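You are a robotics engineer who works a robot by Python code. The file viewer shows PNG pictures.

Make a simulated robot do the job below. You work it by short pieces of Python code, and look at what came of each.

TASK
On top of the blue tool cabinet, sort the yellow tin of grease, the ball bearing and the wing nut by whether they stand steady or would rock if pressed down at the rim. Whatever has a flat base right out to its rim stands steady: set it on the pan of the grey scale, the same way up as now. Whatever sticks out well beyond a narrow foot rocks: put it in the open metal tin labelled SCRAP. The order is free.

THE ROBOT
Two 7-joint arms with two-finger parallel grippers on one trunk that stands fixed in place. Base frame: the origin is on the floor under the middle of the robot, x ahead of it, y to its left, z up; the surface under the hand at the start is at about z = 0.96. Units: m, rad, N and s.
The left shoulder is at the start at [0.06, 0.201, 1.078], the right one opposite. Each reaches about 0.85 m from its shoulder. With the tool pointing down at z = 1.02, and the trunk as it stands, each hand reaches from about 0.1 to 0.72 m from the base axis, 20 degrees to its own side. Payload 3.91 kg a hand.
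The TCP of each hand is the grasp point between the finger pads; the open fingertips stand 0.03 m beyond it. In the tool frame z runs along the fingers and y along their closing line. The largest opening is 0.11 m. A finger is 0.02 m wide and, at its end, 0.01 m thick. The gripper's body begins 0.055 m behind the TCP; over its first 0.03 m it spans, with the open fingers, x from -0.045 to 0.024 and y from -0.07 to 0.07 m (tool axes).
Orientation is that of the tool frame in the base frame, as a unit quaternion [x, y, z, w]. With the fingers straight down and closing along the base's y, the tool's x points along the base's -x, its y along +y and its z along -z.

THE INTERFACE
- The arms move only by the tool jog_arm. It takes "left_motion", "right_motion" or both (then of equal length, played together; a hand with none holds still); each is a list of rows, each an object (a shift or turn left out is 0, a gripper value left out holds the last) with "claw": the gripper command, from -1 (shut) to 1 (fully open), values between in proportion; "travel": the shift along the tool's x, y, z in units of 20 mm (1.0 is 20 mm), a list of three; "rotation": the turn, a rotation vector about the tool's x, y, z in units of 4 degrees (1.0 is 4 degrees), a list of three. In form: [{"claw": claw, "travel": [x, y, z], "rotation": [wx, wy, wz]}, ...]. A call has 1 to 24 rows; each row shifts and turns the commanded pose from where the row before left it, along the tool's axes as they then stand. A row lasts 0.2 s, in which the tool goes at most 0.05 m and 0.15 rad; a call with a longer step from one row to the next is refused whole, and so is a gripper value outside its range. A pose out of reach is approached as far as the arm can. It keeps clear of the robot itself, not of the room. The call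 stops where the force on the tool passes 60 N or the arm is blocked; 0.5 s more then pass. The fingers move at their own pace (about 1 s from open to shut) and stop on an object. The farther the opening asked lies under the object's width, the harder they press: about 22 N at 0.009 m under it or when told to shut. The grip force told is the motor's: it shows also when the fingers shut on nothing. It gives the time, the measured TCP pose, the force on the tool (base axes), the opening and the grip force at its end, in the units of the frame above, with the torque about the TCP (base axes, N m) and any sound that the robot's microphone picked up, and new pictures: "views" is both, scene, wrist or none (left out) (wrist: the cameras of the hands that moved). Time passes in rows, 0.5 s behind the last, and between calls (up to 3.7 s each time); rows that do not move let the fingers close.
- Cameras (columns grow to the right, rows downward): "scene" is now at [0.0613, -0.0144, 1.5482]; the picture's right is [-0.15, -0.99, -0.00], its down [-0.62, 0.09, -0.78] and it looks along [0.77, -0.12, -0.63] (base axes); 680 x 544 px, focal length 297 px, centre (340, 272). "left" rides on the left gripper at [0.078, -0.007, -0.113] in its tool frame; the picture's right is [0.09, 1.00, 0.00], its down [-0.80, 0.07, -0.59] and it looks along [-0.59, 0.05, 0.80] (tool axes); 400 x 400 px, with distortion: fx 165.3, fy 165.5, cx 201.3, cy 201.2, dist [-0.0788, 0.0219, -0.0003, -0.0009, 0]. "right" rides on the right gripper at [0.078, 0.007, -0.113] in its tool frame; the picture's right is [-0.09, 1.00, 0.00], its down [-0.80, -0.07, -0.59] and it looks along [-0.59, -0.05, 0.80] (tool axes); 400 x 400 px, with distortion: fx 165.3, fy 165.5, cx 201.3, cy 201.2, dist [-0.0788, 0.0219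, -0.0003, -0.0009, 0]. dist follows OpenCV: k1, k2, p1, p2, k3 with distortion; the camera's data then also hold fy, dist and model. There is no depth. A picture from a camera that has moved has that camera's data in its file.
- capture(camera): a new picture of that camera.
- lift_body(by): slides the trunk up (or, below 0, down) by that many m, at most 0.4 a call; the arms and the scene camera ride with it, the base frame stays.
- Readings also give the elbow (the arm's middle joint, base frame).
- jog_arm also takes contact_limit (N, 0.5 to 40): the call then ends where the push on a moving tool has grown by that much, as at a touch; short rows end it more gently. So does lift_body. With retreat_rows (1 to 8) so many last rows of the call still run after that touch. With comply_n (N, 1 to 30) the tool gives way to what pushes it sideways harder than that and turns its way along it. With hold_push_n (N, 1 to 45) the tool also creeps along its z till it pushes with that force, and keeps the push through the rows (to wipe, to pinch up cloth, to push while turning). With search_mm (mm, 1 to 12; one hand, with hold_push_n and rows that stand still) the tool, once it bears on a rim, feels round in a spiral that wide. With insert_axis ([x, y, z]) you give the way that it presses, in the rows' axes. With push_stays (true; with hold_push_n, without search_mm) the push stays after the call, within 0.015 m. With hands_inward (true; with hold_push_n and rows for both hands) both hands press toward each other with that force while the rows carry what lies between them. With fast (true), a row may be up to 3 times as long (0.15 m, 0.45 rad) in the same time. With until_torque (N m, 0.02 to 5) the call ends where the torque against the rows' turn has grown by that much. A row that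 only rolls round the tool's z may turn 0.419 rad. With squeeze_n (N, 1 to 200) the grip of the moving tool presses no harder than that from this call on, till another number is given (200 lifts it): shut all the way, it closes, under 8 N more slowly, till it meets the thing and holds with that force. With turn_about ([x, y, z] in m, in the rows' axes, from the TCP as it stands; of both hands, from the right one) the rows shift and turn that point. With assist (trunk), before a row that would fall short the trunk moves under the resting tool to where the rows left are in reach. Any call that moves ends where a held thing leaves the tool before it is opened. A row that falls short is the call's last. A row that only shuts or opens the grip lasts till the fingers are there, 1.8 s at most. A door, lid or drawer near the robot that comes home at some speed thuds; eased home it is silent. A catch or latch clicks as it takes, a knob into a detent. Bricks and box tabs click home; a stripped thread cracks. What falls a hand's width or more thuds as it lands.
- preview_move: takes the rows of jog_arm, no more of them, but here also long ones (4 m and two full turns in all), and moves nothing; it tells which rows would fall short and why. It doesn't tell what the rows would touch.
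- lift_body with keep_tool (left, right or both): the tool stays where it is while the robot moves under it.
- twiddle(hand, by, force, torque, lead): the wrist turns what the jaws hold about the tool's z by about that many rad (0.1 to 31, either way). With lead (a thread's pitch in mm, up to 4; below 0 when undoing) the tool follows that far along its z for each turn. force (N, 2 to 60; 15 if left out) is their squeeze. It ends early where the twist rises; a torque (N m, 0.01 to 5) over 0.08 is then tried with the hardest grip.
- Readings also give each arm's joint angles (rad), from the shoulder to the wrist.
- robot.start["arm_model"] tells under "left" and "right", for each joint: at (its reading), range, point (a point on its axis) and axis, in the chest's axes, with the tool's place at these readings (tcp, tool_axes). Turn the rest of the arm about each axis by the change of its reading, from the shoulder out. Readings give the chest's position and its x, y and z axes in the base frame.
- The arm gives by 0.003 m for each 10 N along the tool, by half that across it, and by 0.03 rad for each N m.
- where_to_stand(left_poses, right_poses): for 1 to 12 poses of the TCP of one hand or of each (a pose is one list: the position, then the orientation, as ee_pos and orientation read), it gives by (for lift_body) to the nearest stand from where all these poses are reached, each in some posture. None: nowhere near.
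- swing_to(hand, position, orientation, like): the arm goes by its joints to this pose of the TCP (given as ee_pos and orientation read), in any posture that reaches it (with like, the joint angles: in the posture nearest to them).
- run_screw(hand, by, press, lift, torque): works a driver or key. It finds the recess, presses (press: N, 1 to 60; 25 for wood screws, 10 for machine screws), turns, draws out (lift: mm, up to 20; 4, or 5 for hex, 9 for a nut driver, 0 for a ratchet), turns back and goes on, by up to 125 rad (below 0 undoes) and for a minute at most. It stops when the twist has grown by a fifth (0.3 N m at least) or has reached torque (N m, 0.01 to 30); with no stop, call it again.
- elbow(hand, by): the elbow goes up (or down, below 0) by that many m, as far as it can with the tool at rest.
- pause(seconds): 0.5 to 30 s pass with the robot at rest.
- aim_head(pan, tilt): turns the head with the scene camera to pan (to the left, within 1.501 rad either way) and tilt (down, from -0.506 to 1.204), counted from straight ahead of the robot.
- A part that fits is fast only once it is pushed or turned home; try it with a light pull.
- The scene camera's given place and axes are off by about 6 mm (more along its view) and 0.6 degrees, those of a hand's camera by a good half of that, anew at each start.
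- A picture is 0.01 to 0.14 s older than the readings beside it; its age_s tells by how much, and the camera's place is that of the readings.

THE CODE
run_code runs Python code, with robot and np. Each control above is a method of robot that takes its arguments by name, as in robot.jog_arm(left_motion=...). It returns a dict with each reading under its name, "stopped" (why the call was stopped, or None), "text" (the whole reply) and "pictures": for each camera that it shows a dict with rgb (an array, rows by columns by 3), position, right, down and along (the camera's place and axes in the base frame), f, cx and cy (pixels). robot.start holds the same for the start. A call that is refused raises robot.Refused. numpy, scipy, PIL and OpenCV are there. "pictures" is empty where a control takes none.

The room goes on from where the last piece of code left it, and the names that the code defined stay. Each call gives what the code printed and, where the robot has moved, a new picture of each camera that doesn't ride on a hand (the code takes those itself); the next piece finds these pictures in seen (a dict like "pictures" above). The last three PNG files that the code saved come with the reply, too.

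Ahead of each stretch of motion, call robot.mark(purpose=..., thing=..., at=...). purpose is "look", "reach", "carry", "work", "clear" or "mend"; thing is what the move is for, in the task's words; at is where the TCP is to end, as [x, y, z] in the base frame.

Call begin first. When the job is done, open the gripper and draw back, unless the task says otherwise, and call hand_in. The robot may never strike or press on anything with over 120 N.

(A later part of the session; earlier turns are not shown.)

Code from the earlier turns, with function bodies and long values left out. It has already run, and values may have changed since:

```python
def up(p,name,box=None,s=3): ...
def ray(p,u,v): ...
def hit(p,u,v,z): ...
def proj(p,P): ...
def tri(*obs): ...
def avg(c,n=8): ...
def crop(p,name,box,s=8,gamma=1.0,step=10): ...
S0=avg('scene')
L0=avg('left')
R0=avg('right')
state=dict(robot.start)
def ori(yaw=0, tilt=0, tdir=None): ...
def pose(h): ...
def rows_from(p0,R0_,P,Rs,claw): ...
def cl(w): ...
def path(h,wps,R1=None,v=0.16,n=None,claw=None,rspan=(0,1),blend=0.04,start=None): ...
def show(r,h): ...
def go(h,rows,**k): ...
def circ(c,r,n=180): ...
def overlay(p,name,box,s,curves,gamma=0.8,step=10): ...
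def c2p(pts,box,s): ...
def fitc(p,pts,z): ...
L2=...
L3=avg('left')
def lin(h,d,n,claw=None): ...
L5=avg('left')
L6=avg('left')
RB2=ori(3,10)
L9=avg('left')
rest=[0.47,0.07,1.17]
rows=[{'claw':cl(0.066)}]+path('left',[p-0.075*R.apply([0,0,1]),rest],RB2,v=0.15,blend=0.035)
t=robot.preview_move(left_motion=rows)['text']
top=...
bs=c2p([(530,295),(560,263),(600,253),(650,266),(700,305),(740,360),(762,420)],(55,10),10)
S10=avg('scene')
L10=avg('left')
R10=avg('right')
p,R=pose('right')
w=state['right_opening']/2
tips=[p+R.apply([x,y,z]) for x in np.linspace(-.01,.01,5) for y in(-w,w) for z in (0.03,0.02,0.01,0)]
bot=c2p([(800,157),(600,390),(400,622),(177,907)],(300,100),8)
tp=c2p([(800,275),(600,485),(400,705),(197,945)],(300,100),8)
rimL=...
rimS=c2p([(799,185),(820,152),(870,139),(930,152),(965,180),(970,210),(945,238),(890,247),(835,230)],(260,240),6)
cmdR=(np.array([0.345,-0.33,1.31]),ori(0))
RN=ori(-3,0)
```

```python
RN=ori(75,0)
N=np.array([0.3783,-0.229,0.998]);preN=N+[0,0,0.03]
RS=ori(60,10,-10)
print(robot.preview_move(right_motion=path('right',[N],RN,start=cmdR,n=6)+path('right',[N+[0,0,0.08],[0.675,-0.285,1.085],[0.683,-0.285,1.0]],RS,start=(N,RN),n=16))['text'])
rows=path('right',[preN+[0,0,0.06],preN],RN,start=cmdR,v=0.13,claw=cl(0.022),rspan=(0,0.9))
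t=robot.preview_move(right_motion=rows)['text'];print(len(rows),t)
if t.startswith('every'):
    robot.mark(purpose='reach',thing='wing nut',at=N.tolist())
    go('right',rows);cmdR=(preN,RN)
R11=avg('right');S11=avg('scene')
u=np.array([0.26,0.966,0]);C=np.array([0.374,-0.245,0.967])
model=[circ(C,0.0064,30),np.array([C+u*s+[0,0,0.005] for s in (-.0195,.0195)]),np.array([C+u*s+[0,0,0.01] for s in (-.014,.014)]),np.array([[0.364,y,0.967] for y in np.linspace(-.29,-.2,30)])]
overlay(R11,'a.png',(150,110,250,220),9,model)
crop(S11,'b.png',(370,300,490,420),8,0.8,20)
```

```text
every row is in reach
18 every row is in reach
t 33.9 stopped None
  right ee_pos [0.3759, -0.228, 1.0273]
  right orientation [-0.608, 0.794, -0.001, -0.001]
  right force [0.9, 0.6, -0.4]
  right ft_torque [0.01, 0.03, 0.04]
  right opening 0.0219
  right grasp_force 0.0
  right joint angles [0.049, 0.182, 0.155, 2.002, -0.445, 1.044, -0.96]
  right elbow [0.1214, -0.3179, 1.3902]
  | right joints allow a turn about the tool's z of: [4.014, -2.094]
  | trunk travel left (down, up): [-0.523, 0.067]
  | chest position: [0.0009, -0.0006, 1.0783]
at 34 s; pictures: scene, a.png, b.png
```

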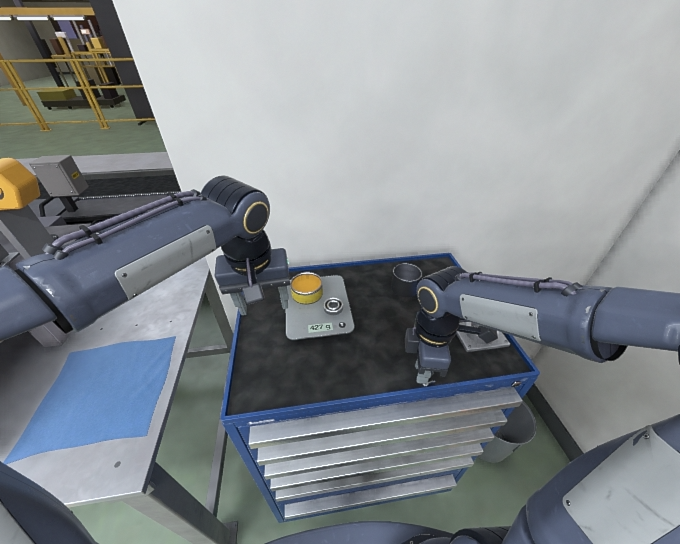

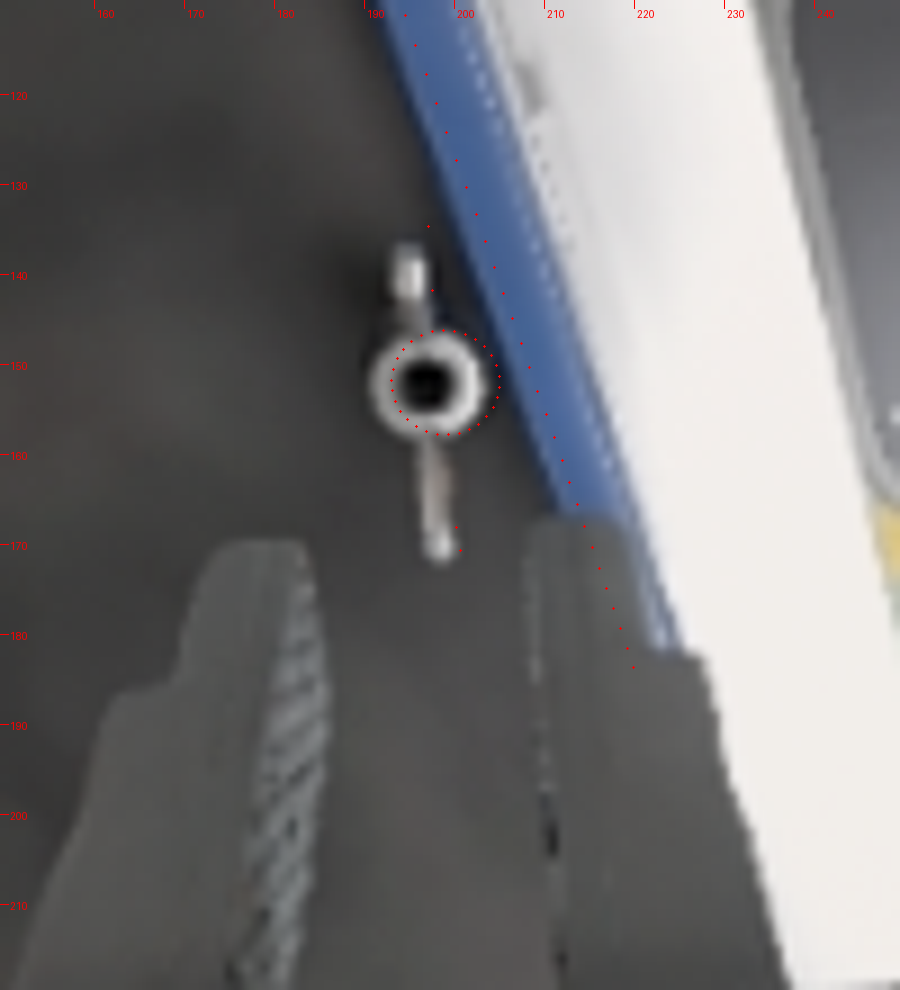

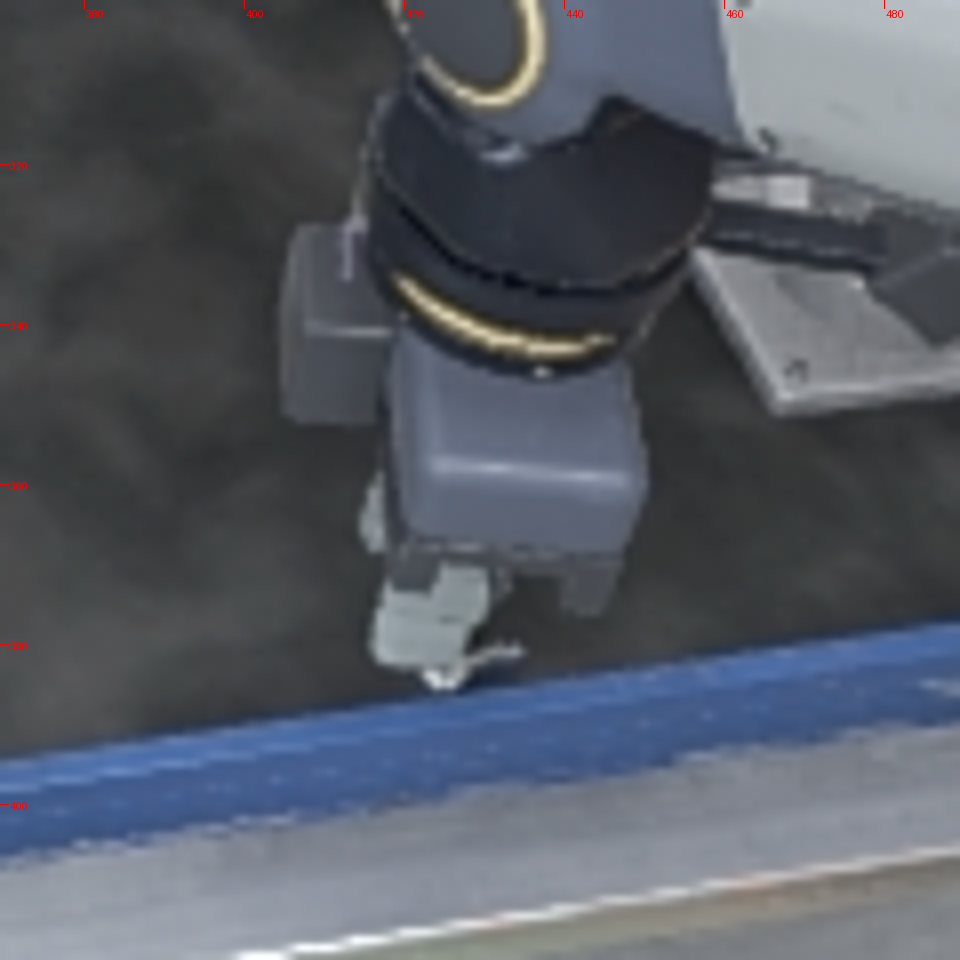

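```python
N=np.array([0.379,-0.228,0.9955])
go('right',path('right',[N],RN,start=cmdR,n=10),contact_limit=2.5)
R12=avg('right')
p,R=pose('right');w=state['right_opening']/2
tips=[p+R.apply([x,y,0.03]) for x in np.linspace(-.01,.01,5) for y in(-w,w)]
overlay(R12,'a.png',(150,120,250,220),9,model+[np.array(tips)])
```

```text
t 36.4 stopped stopped in row 10 (right hand): the force on the tool changed by as much as was asked; the commanded pose now lies on the row's line, as far along as the tool got
  right ee_pos [0.3764, -0.2276, 0.9983]
  right orientation [-0.608, 0.794, -0.001, -0.001]
  right force [-0.4, -0.5, -0.1]
  right ft_torque [0.01, 0.0, 0.01]
  right opening 0.0219
  right grasp_force 0.0
  right joint angles [0.059, 0.234, 0.138, 2.039, -0.478, 0.956, -0.935]
  right elbow [0.1385, -0.3199, 1.3861]
  | right joints allow a turn about the tool's z of: [5.411, -2.094]
  | trunk travel left (down, up): [-0.523, 0.067]
  | chest position: [0.001, -0.0006, 1.0782]
  | stopped in row 10 (right hand): the force on the tool changed by as much as was asked; the commanded pose now lies on the row's line, as far along as the tool got
at 36 s; pictures: scene, a.png
```

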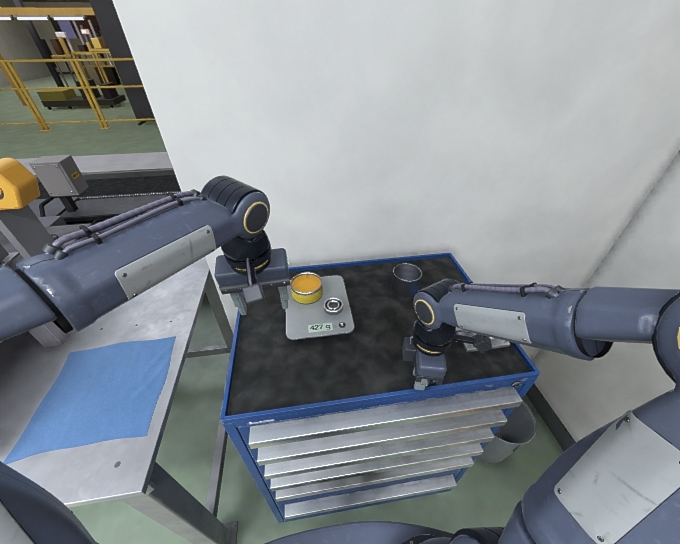

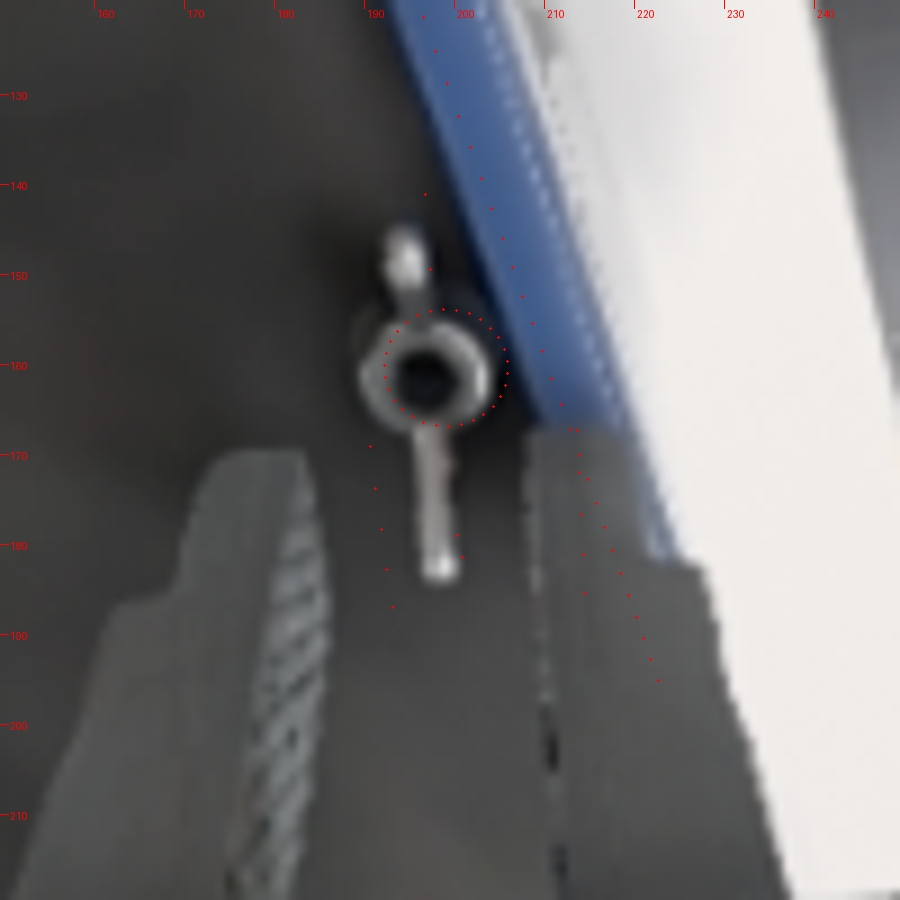

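```python
go('right',[{'claw':-1}])
R13=avg('right')
overlay(R13,'a.png',(150,120,250,220),9,model,gamma=0.7)
```

```text
t 37.2 stopped None
  right ee_pos [0.3775, -0.2277, 0.9998]
  right orientation [-0.608, 0.794, -0.001, -0.001]
  right force [-0.4, -0.2, 0.2]
  right ft_torque [-0.04, 0.0, -0.02]
  right opening 0.002
  right grasp_force 22.3
  right joint angles [0.058, 0.236, 0.14, 2.039, -0.478, 0.956, -0.932]
  right elbow [0.14, -0.3169, 1.3894]
  | right joints allow a turn about the tool's z of: [5.411, -2.094]
  | trunk travel left (down, up): [-0.523, 0.067]
  | chest position: [0.001, -0.0006, 1.0783]
at 37 s; pictures: scene, a.png
```

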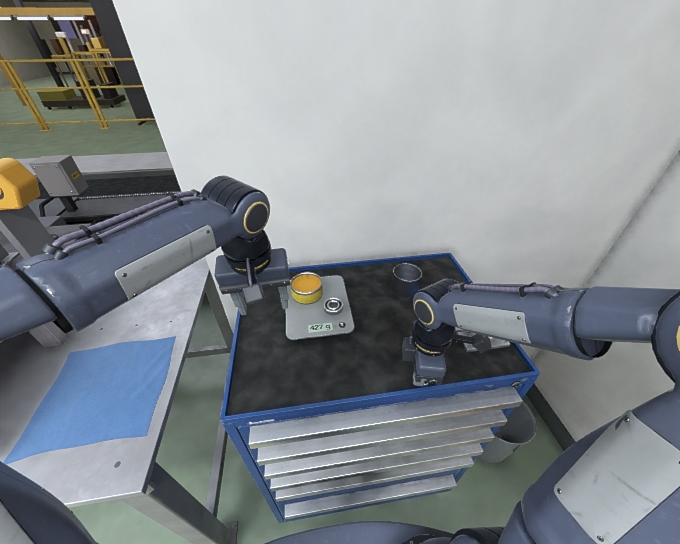

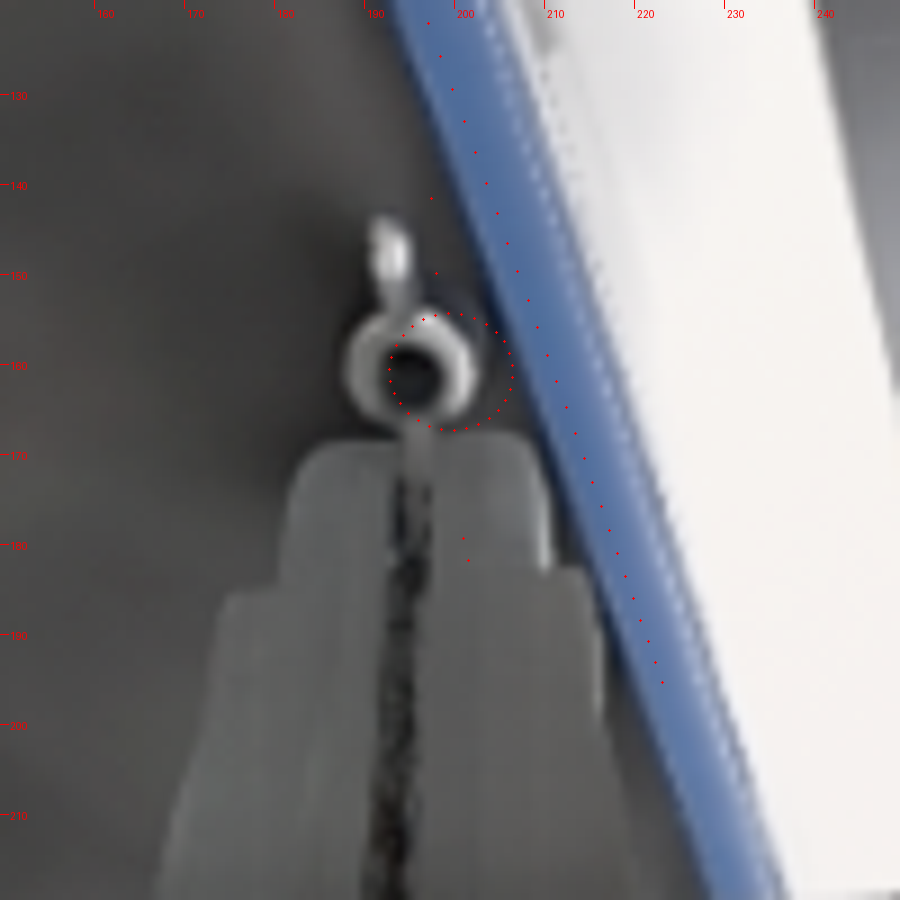

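```python
p,R=pose('right')
RS=ori(70,9,-10)
TC=np.array([0.683,-0.298,1.05])
over=TC-RS.apply([0.0135,0,0.035])-[0.004,0,0]
low=np.array([0.686,-0.298,0.968])-RS.apply([0.0135,0,0.035]);print(over,low)
rows=path('right',[p+[0.012,0,0.06],over+[-0.09,0.012,0.004],over],RS,v=0.10,blend=0.04,rspan=(0.2,0.85))
t=robot.preview_move(right_motion=rows)['text'];print(len(rows),t)
if t.startswith('every'):
    robot.mark(purpose='carry',thing='wing nut',at=low.tolist())
    go('right',rows)
R14=avg('right');L14=avg('left');S14=avg('scene')
overlay(R14,'a.png',(110,70,290,230),6,[circ([0.683,-0.298,1.02],0.04),circ([0.683,-0.298,0.959],0.04,60)],gamma=0.6)
crop(L14,'b.png',(0,140,100,240),9,0.6,10)
crop(S14,'c.png',(360,210,470,320),8,0.6,10)
```

```text
[ 0.6782 -0.2844  1.0849] [ 0.6852 -0.2844  1.0029]
19 every row is in reach
t 41.4 stopped None
  right ee_pos [0.6789, -0.2823, 1.0855]
  right orientation [-0.574, 0.815, -0.055, 0.055]
  right force [0.6, -0.3, -0.1]
  right ft_torque [0.01, -0.03, -0.03]
  right opening 0.002
  right grasp_force 22.0
  right joint angles [0.031, 0.941, 0.119, 0.55, -0.475, 1.503, -1.227]
  right elbow [0.3326, -0.2776, 1.2613]
  | right joints allow a turn about the tool's z of: [4.363, -1.745]
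  | trunk travel left (down, up): [-0.523, 0.067]
  | chest position: [0.0028, 0.0001, 1.0793]
at 41 s; pictures: scene, a.png, b.png, c.png
```

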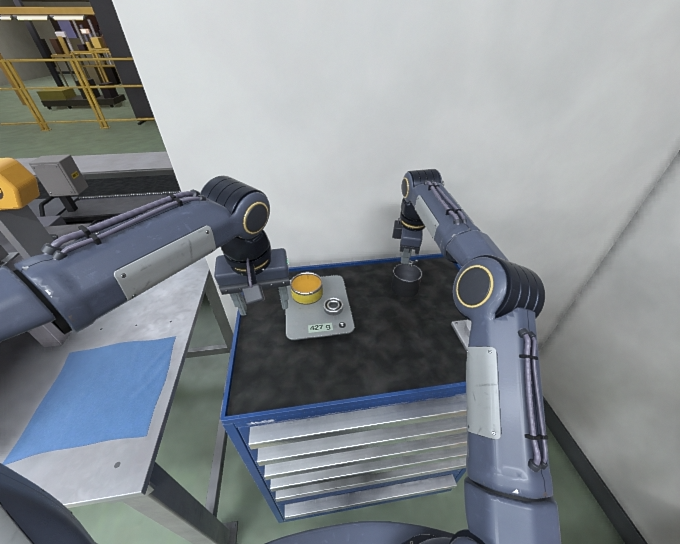

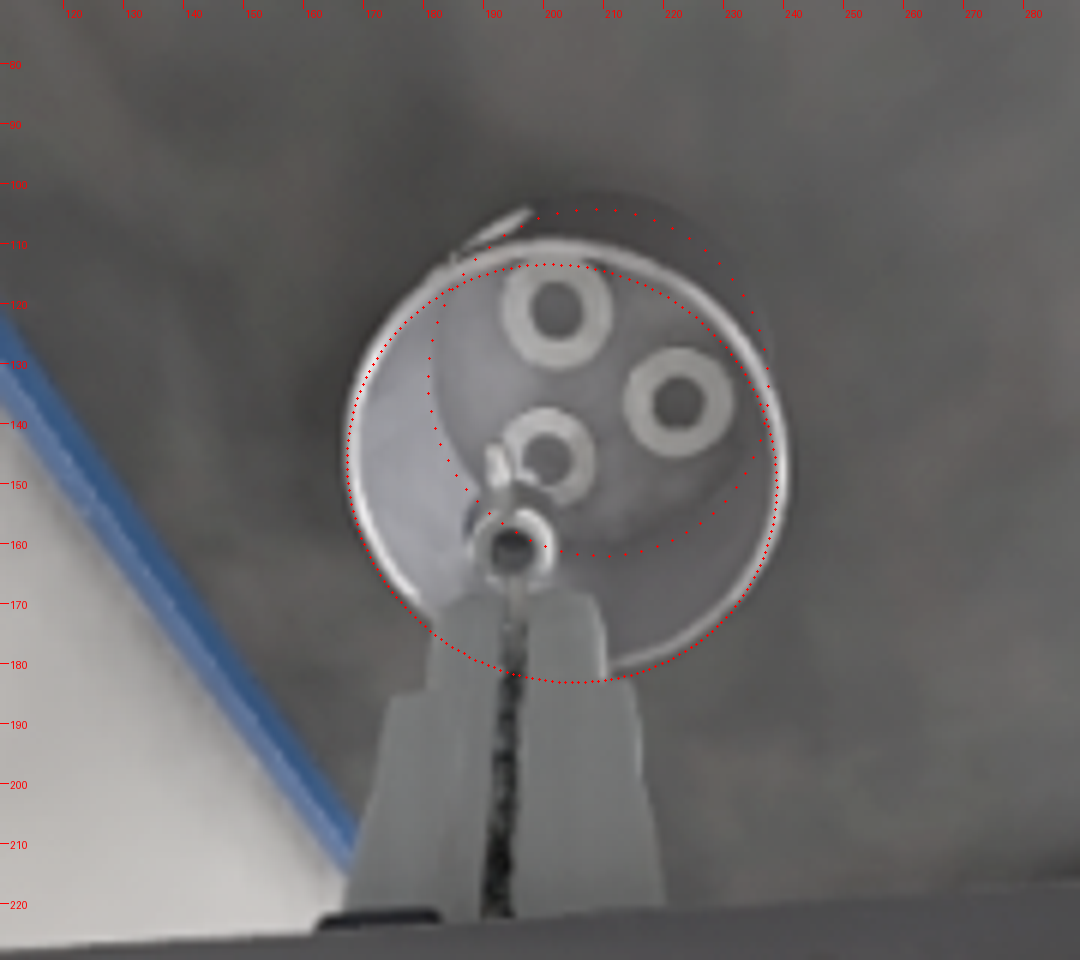

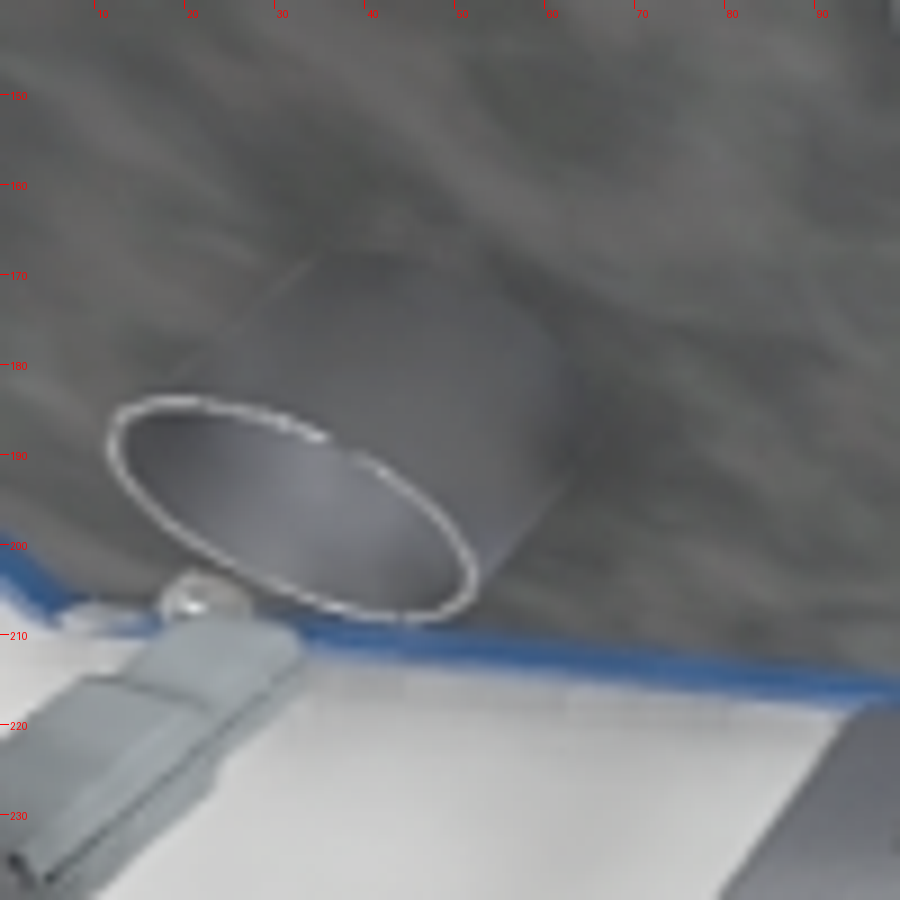

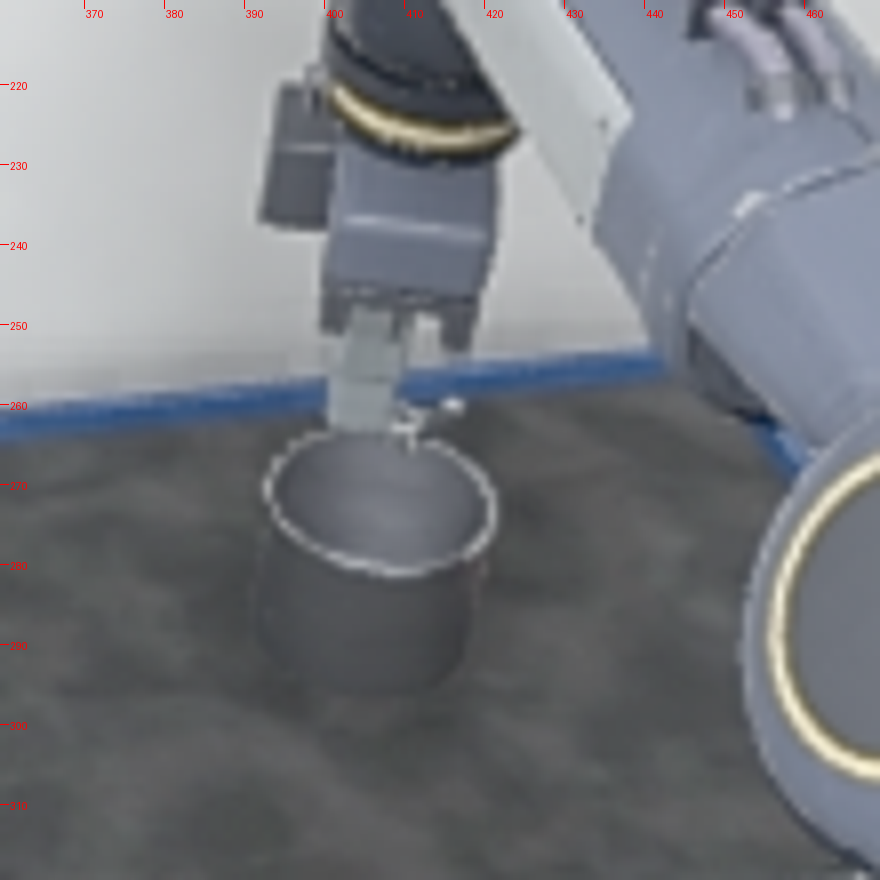

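```python
low=np.array([0.680,-0.299,1.02])-RS.apply([0.008,0,-0.015]);low[2]=1.003;print(low)
r=go('right',path('right',[low],RS,start=(over,RS),n=14),contact_limit=2.5)
R15=avg('right');S15=avg('scene')
overlay(R15,'a.png',(110,90,290,240),6,[circ([0.680,-0.299,1.02],0.04),circ([0.680,-0.299,0.959],0.04,60)],gamma=0.6)
crop(S15,'c.png',(360,210,470,320),8,0.6,10)
```

```text
[ 0.685  -0.2919  1.003 ]
t 45.6 stopped stopped in row 14 (right hand): the force on the tool changed by as much as was asked; the commanded pose now lies on the row's line, as far along as the tool got
  right ee_pos [0.6854, -0.2899, 1.0072]
  right orientation [-0.572, 0.816, -0.055, 0.055]
  right force [0.6, -1.5, 0.4]
  right ft_torque [-0.02, -0.02, 0.02]
  right opening 0.002
  right grasp_force 22.4
  right joint angles [0.093, 0.983, 0.108, 0.702, -0.475, 1.304, -1.203]
  right elbow [0.3409, -0.2863, 1.2441]
  | right joints allow a turn about the tool's z of: [4.538, -1.92]
  | trunk travel left (down, up): [-0.523, 0.067]
  | chest position: [0.0027, 0.0, 1.0792]
  | stopped in row 14 (right hand): the force on the tool changed by as much as was asked; the commanded pose now lies on the row's line, as far along as the tool got
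at 46 s; pictures: scene, a.png, c.png
```

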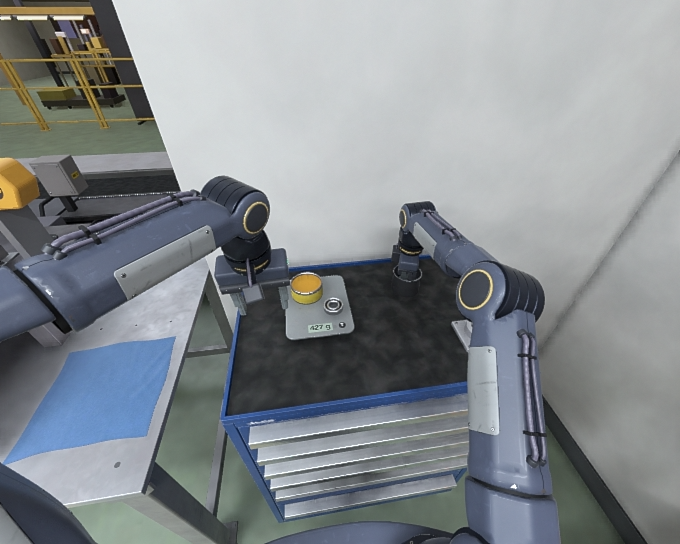

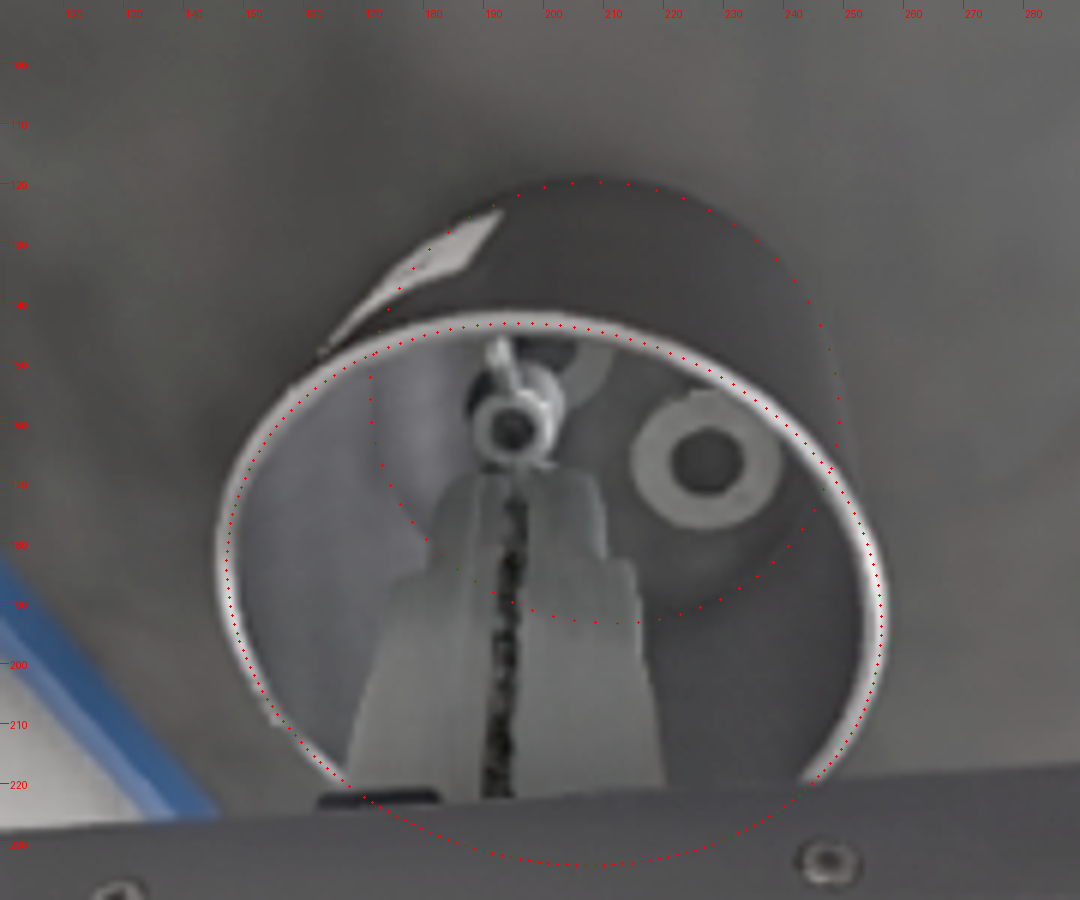

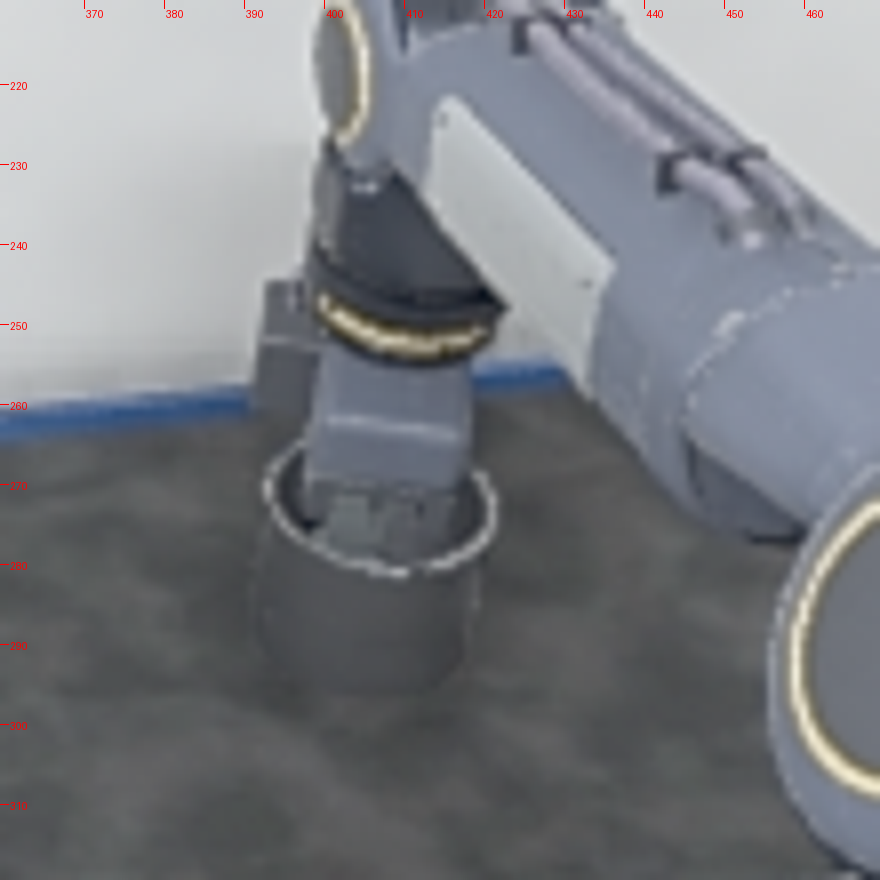

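```python
p,R=pose('right')
outp=p+[-0.011,0.002,0.088]
robot.mark(purpose='clear',thing='wing nut',at=outp.tolist())
go('right',[{'claw':cl(0.014)},{}]+path('right',[outp],n=6))
R16=avg('right')
overlay(R16,'a.png',(120,70,280,220),7,[circ([0.680,-0.299,1.02],0.04,40)],gamma=0.6)
```

```text
t 48.1 stopped None
  right ee_pos [0.6729, -0.2889, 1.0944]
  right orientation [-0.574, 0.815, -0.055, 0.055]
  right force [-0.7, 0.2, -0.2]
  right ft_torque [-0.01, 0.01, -0.01]
  right opening 0.0139
  right grasp_force 0.1
  right joint angles [0.033, 0.92, 0.11, 0.555, -0.464, 1.517, -1.237]
  right elbow [0.3327, -0.2783, 1.2686]
  | right joints allow a turn about the tool's z of: [4.363, -1.745]
  | trunk travel left (down, up): [-0.523, 0.067]
  | chest position: [0.0027, 0.0, 1.0793]
at 48 s; pictures: scene, a.png
```

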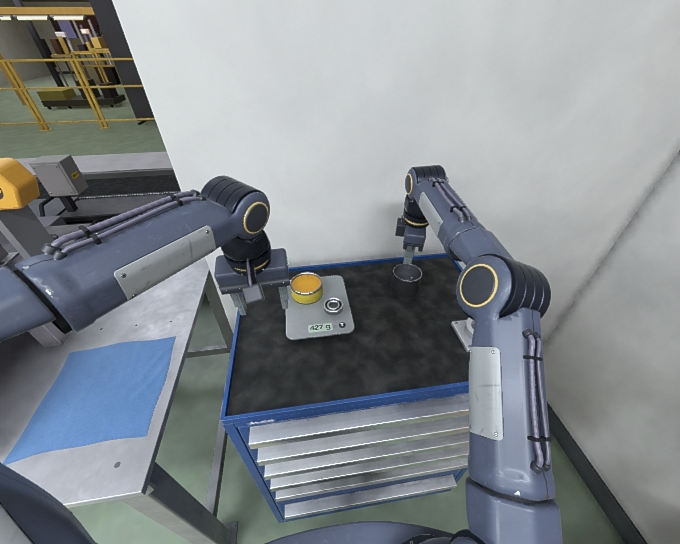

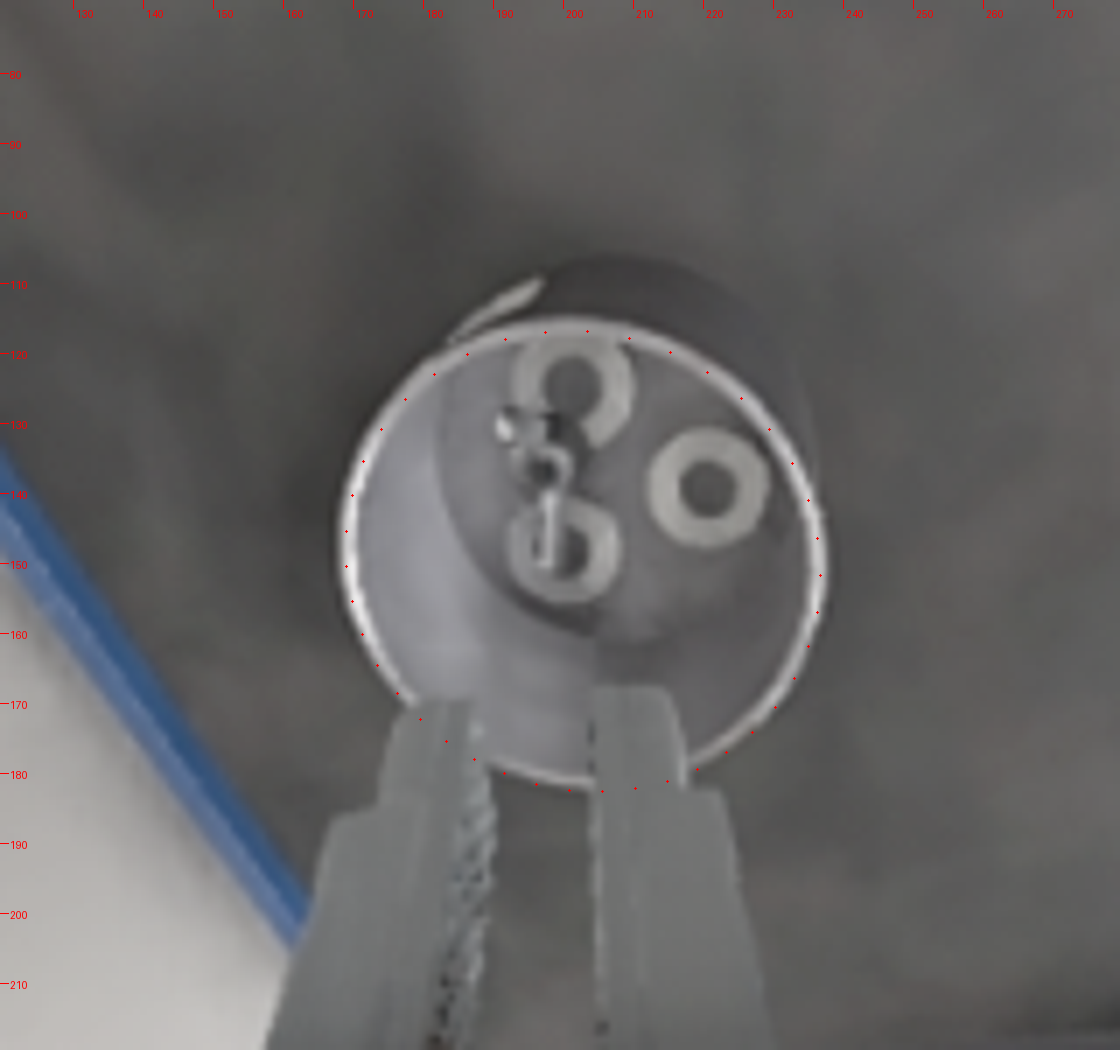

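```python
restR=[0.52,-0.32,1.19]
rows=path('right',[restR],v=0.15,claw=1)
t=robot.preview_move(right_motion=rows)['text'];print(t)
if t.startswith('every'):
    robot.mark(purpose='clear',thing='wing nut',at=restR)
    go('right',rows)
S17=avg('scene');L17=avg('left')
crop(S17,'a.png',(220,220,550,430),4,0.8,20)
crop(L17,'b.png',(0,110,240,240),5,0.8,20)
```

```text
every row is in reach
t 50.1 stopped None
  right ee_pos [0.5202, -0.3205, 1.1908]
  right orientation [-0.574, 0.815, -0.056, 0.055]
  right force [0.6, 0.0, 0.4]
  right ft_torque [0.03, 0.02, 0.07]
  right opening 0.1096
  right grasp_force 0.1
  right joint angles [0.077, 0.349, 0.122, 1.168, -0.422, 1.48, -1.213]
  right elbow [0.1751, -0.3195, 1.3736]
  | right joints allow a turn about the tool's z of: [4.363, -1.92]
  | trunk travel left (down, up): [-0.523, 0.067]
  | chest position: [0.0015, 0.0004, 1.0792]
at 50 s; pictures: scene, a.png, b.png
```

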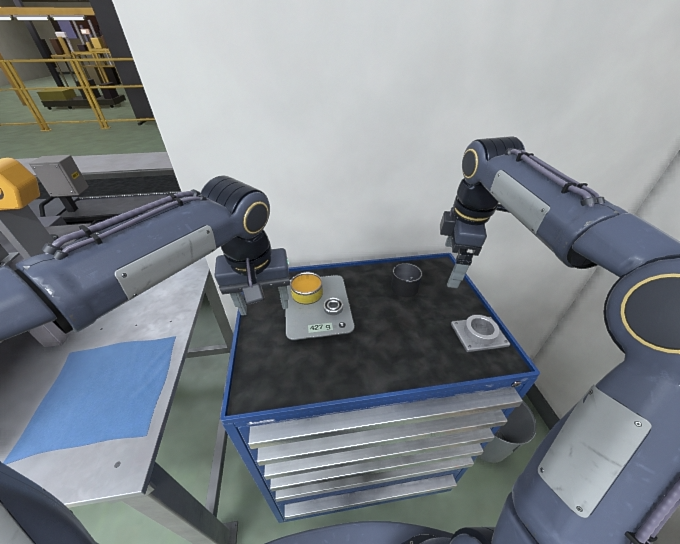

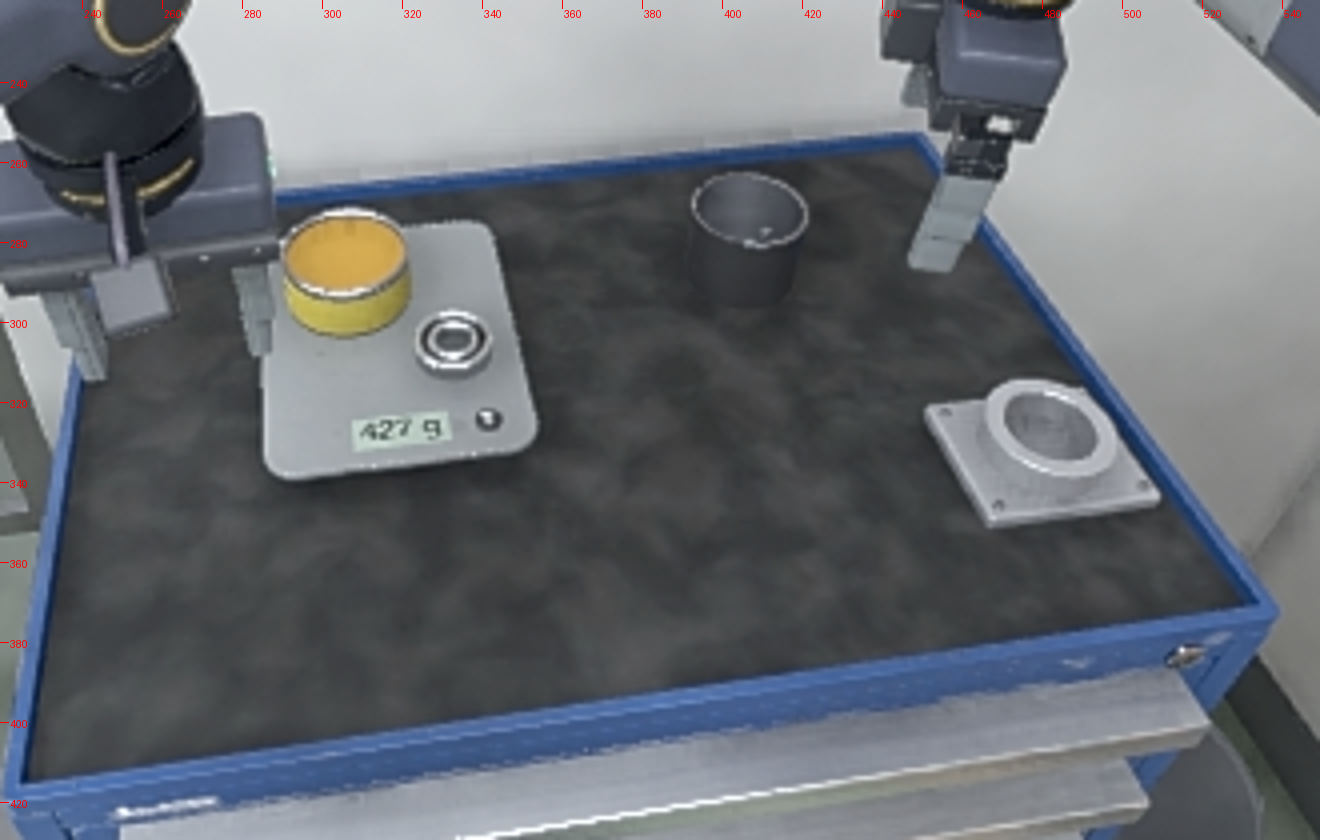

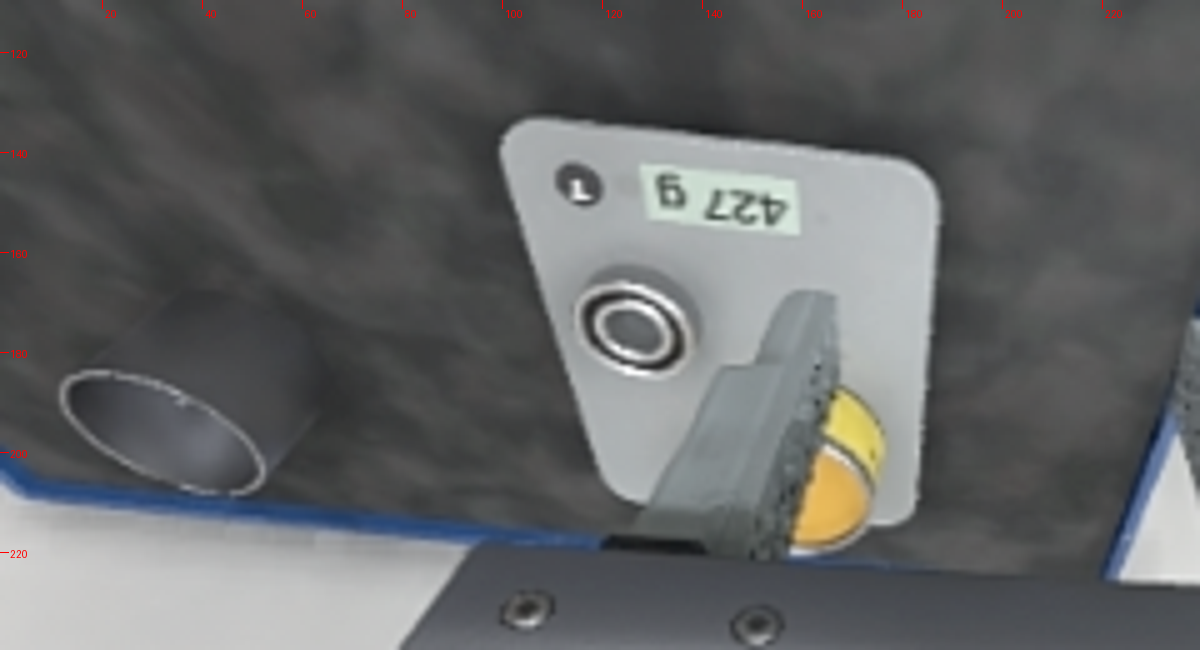

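Request:
hand_in()

```text
Handed in.
```

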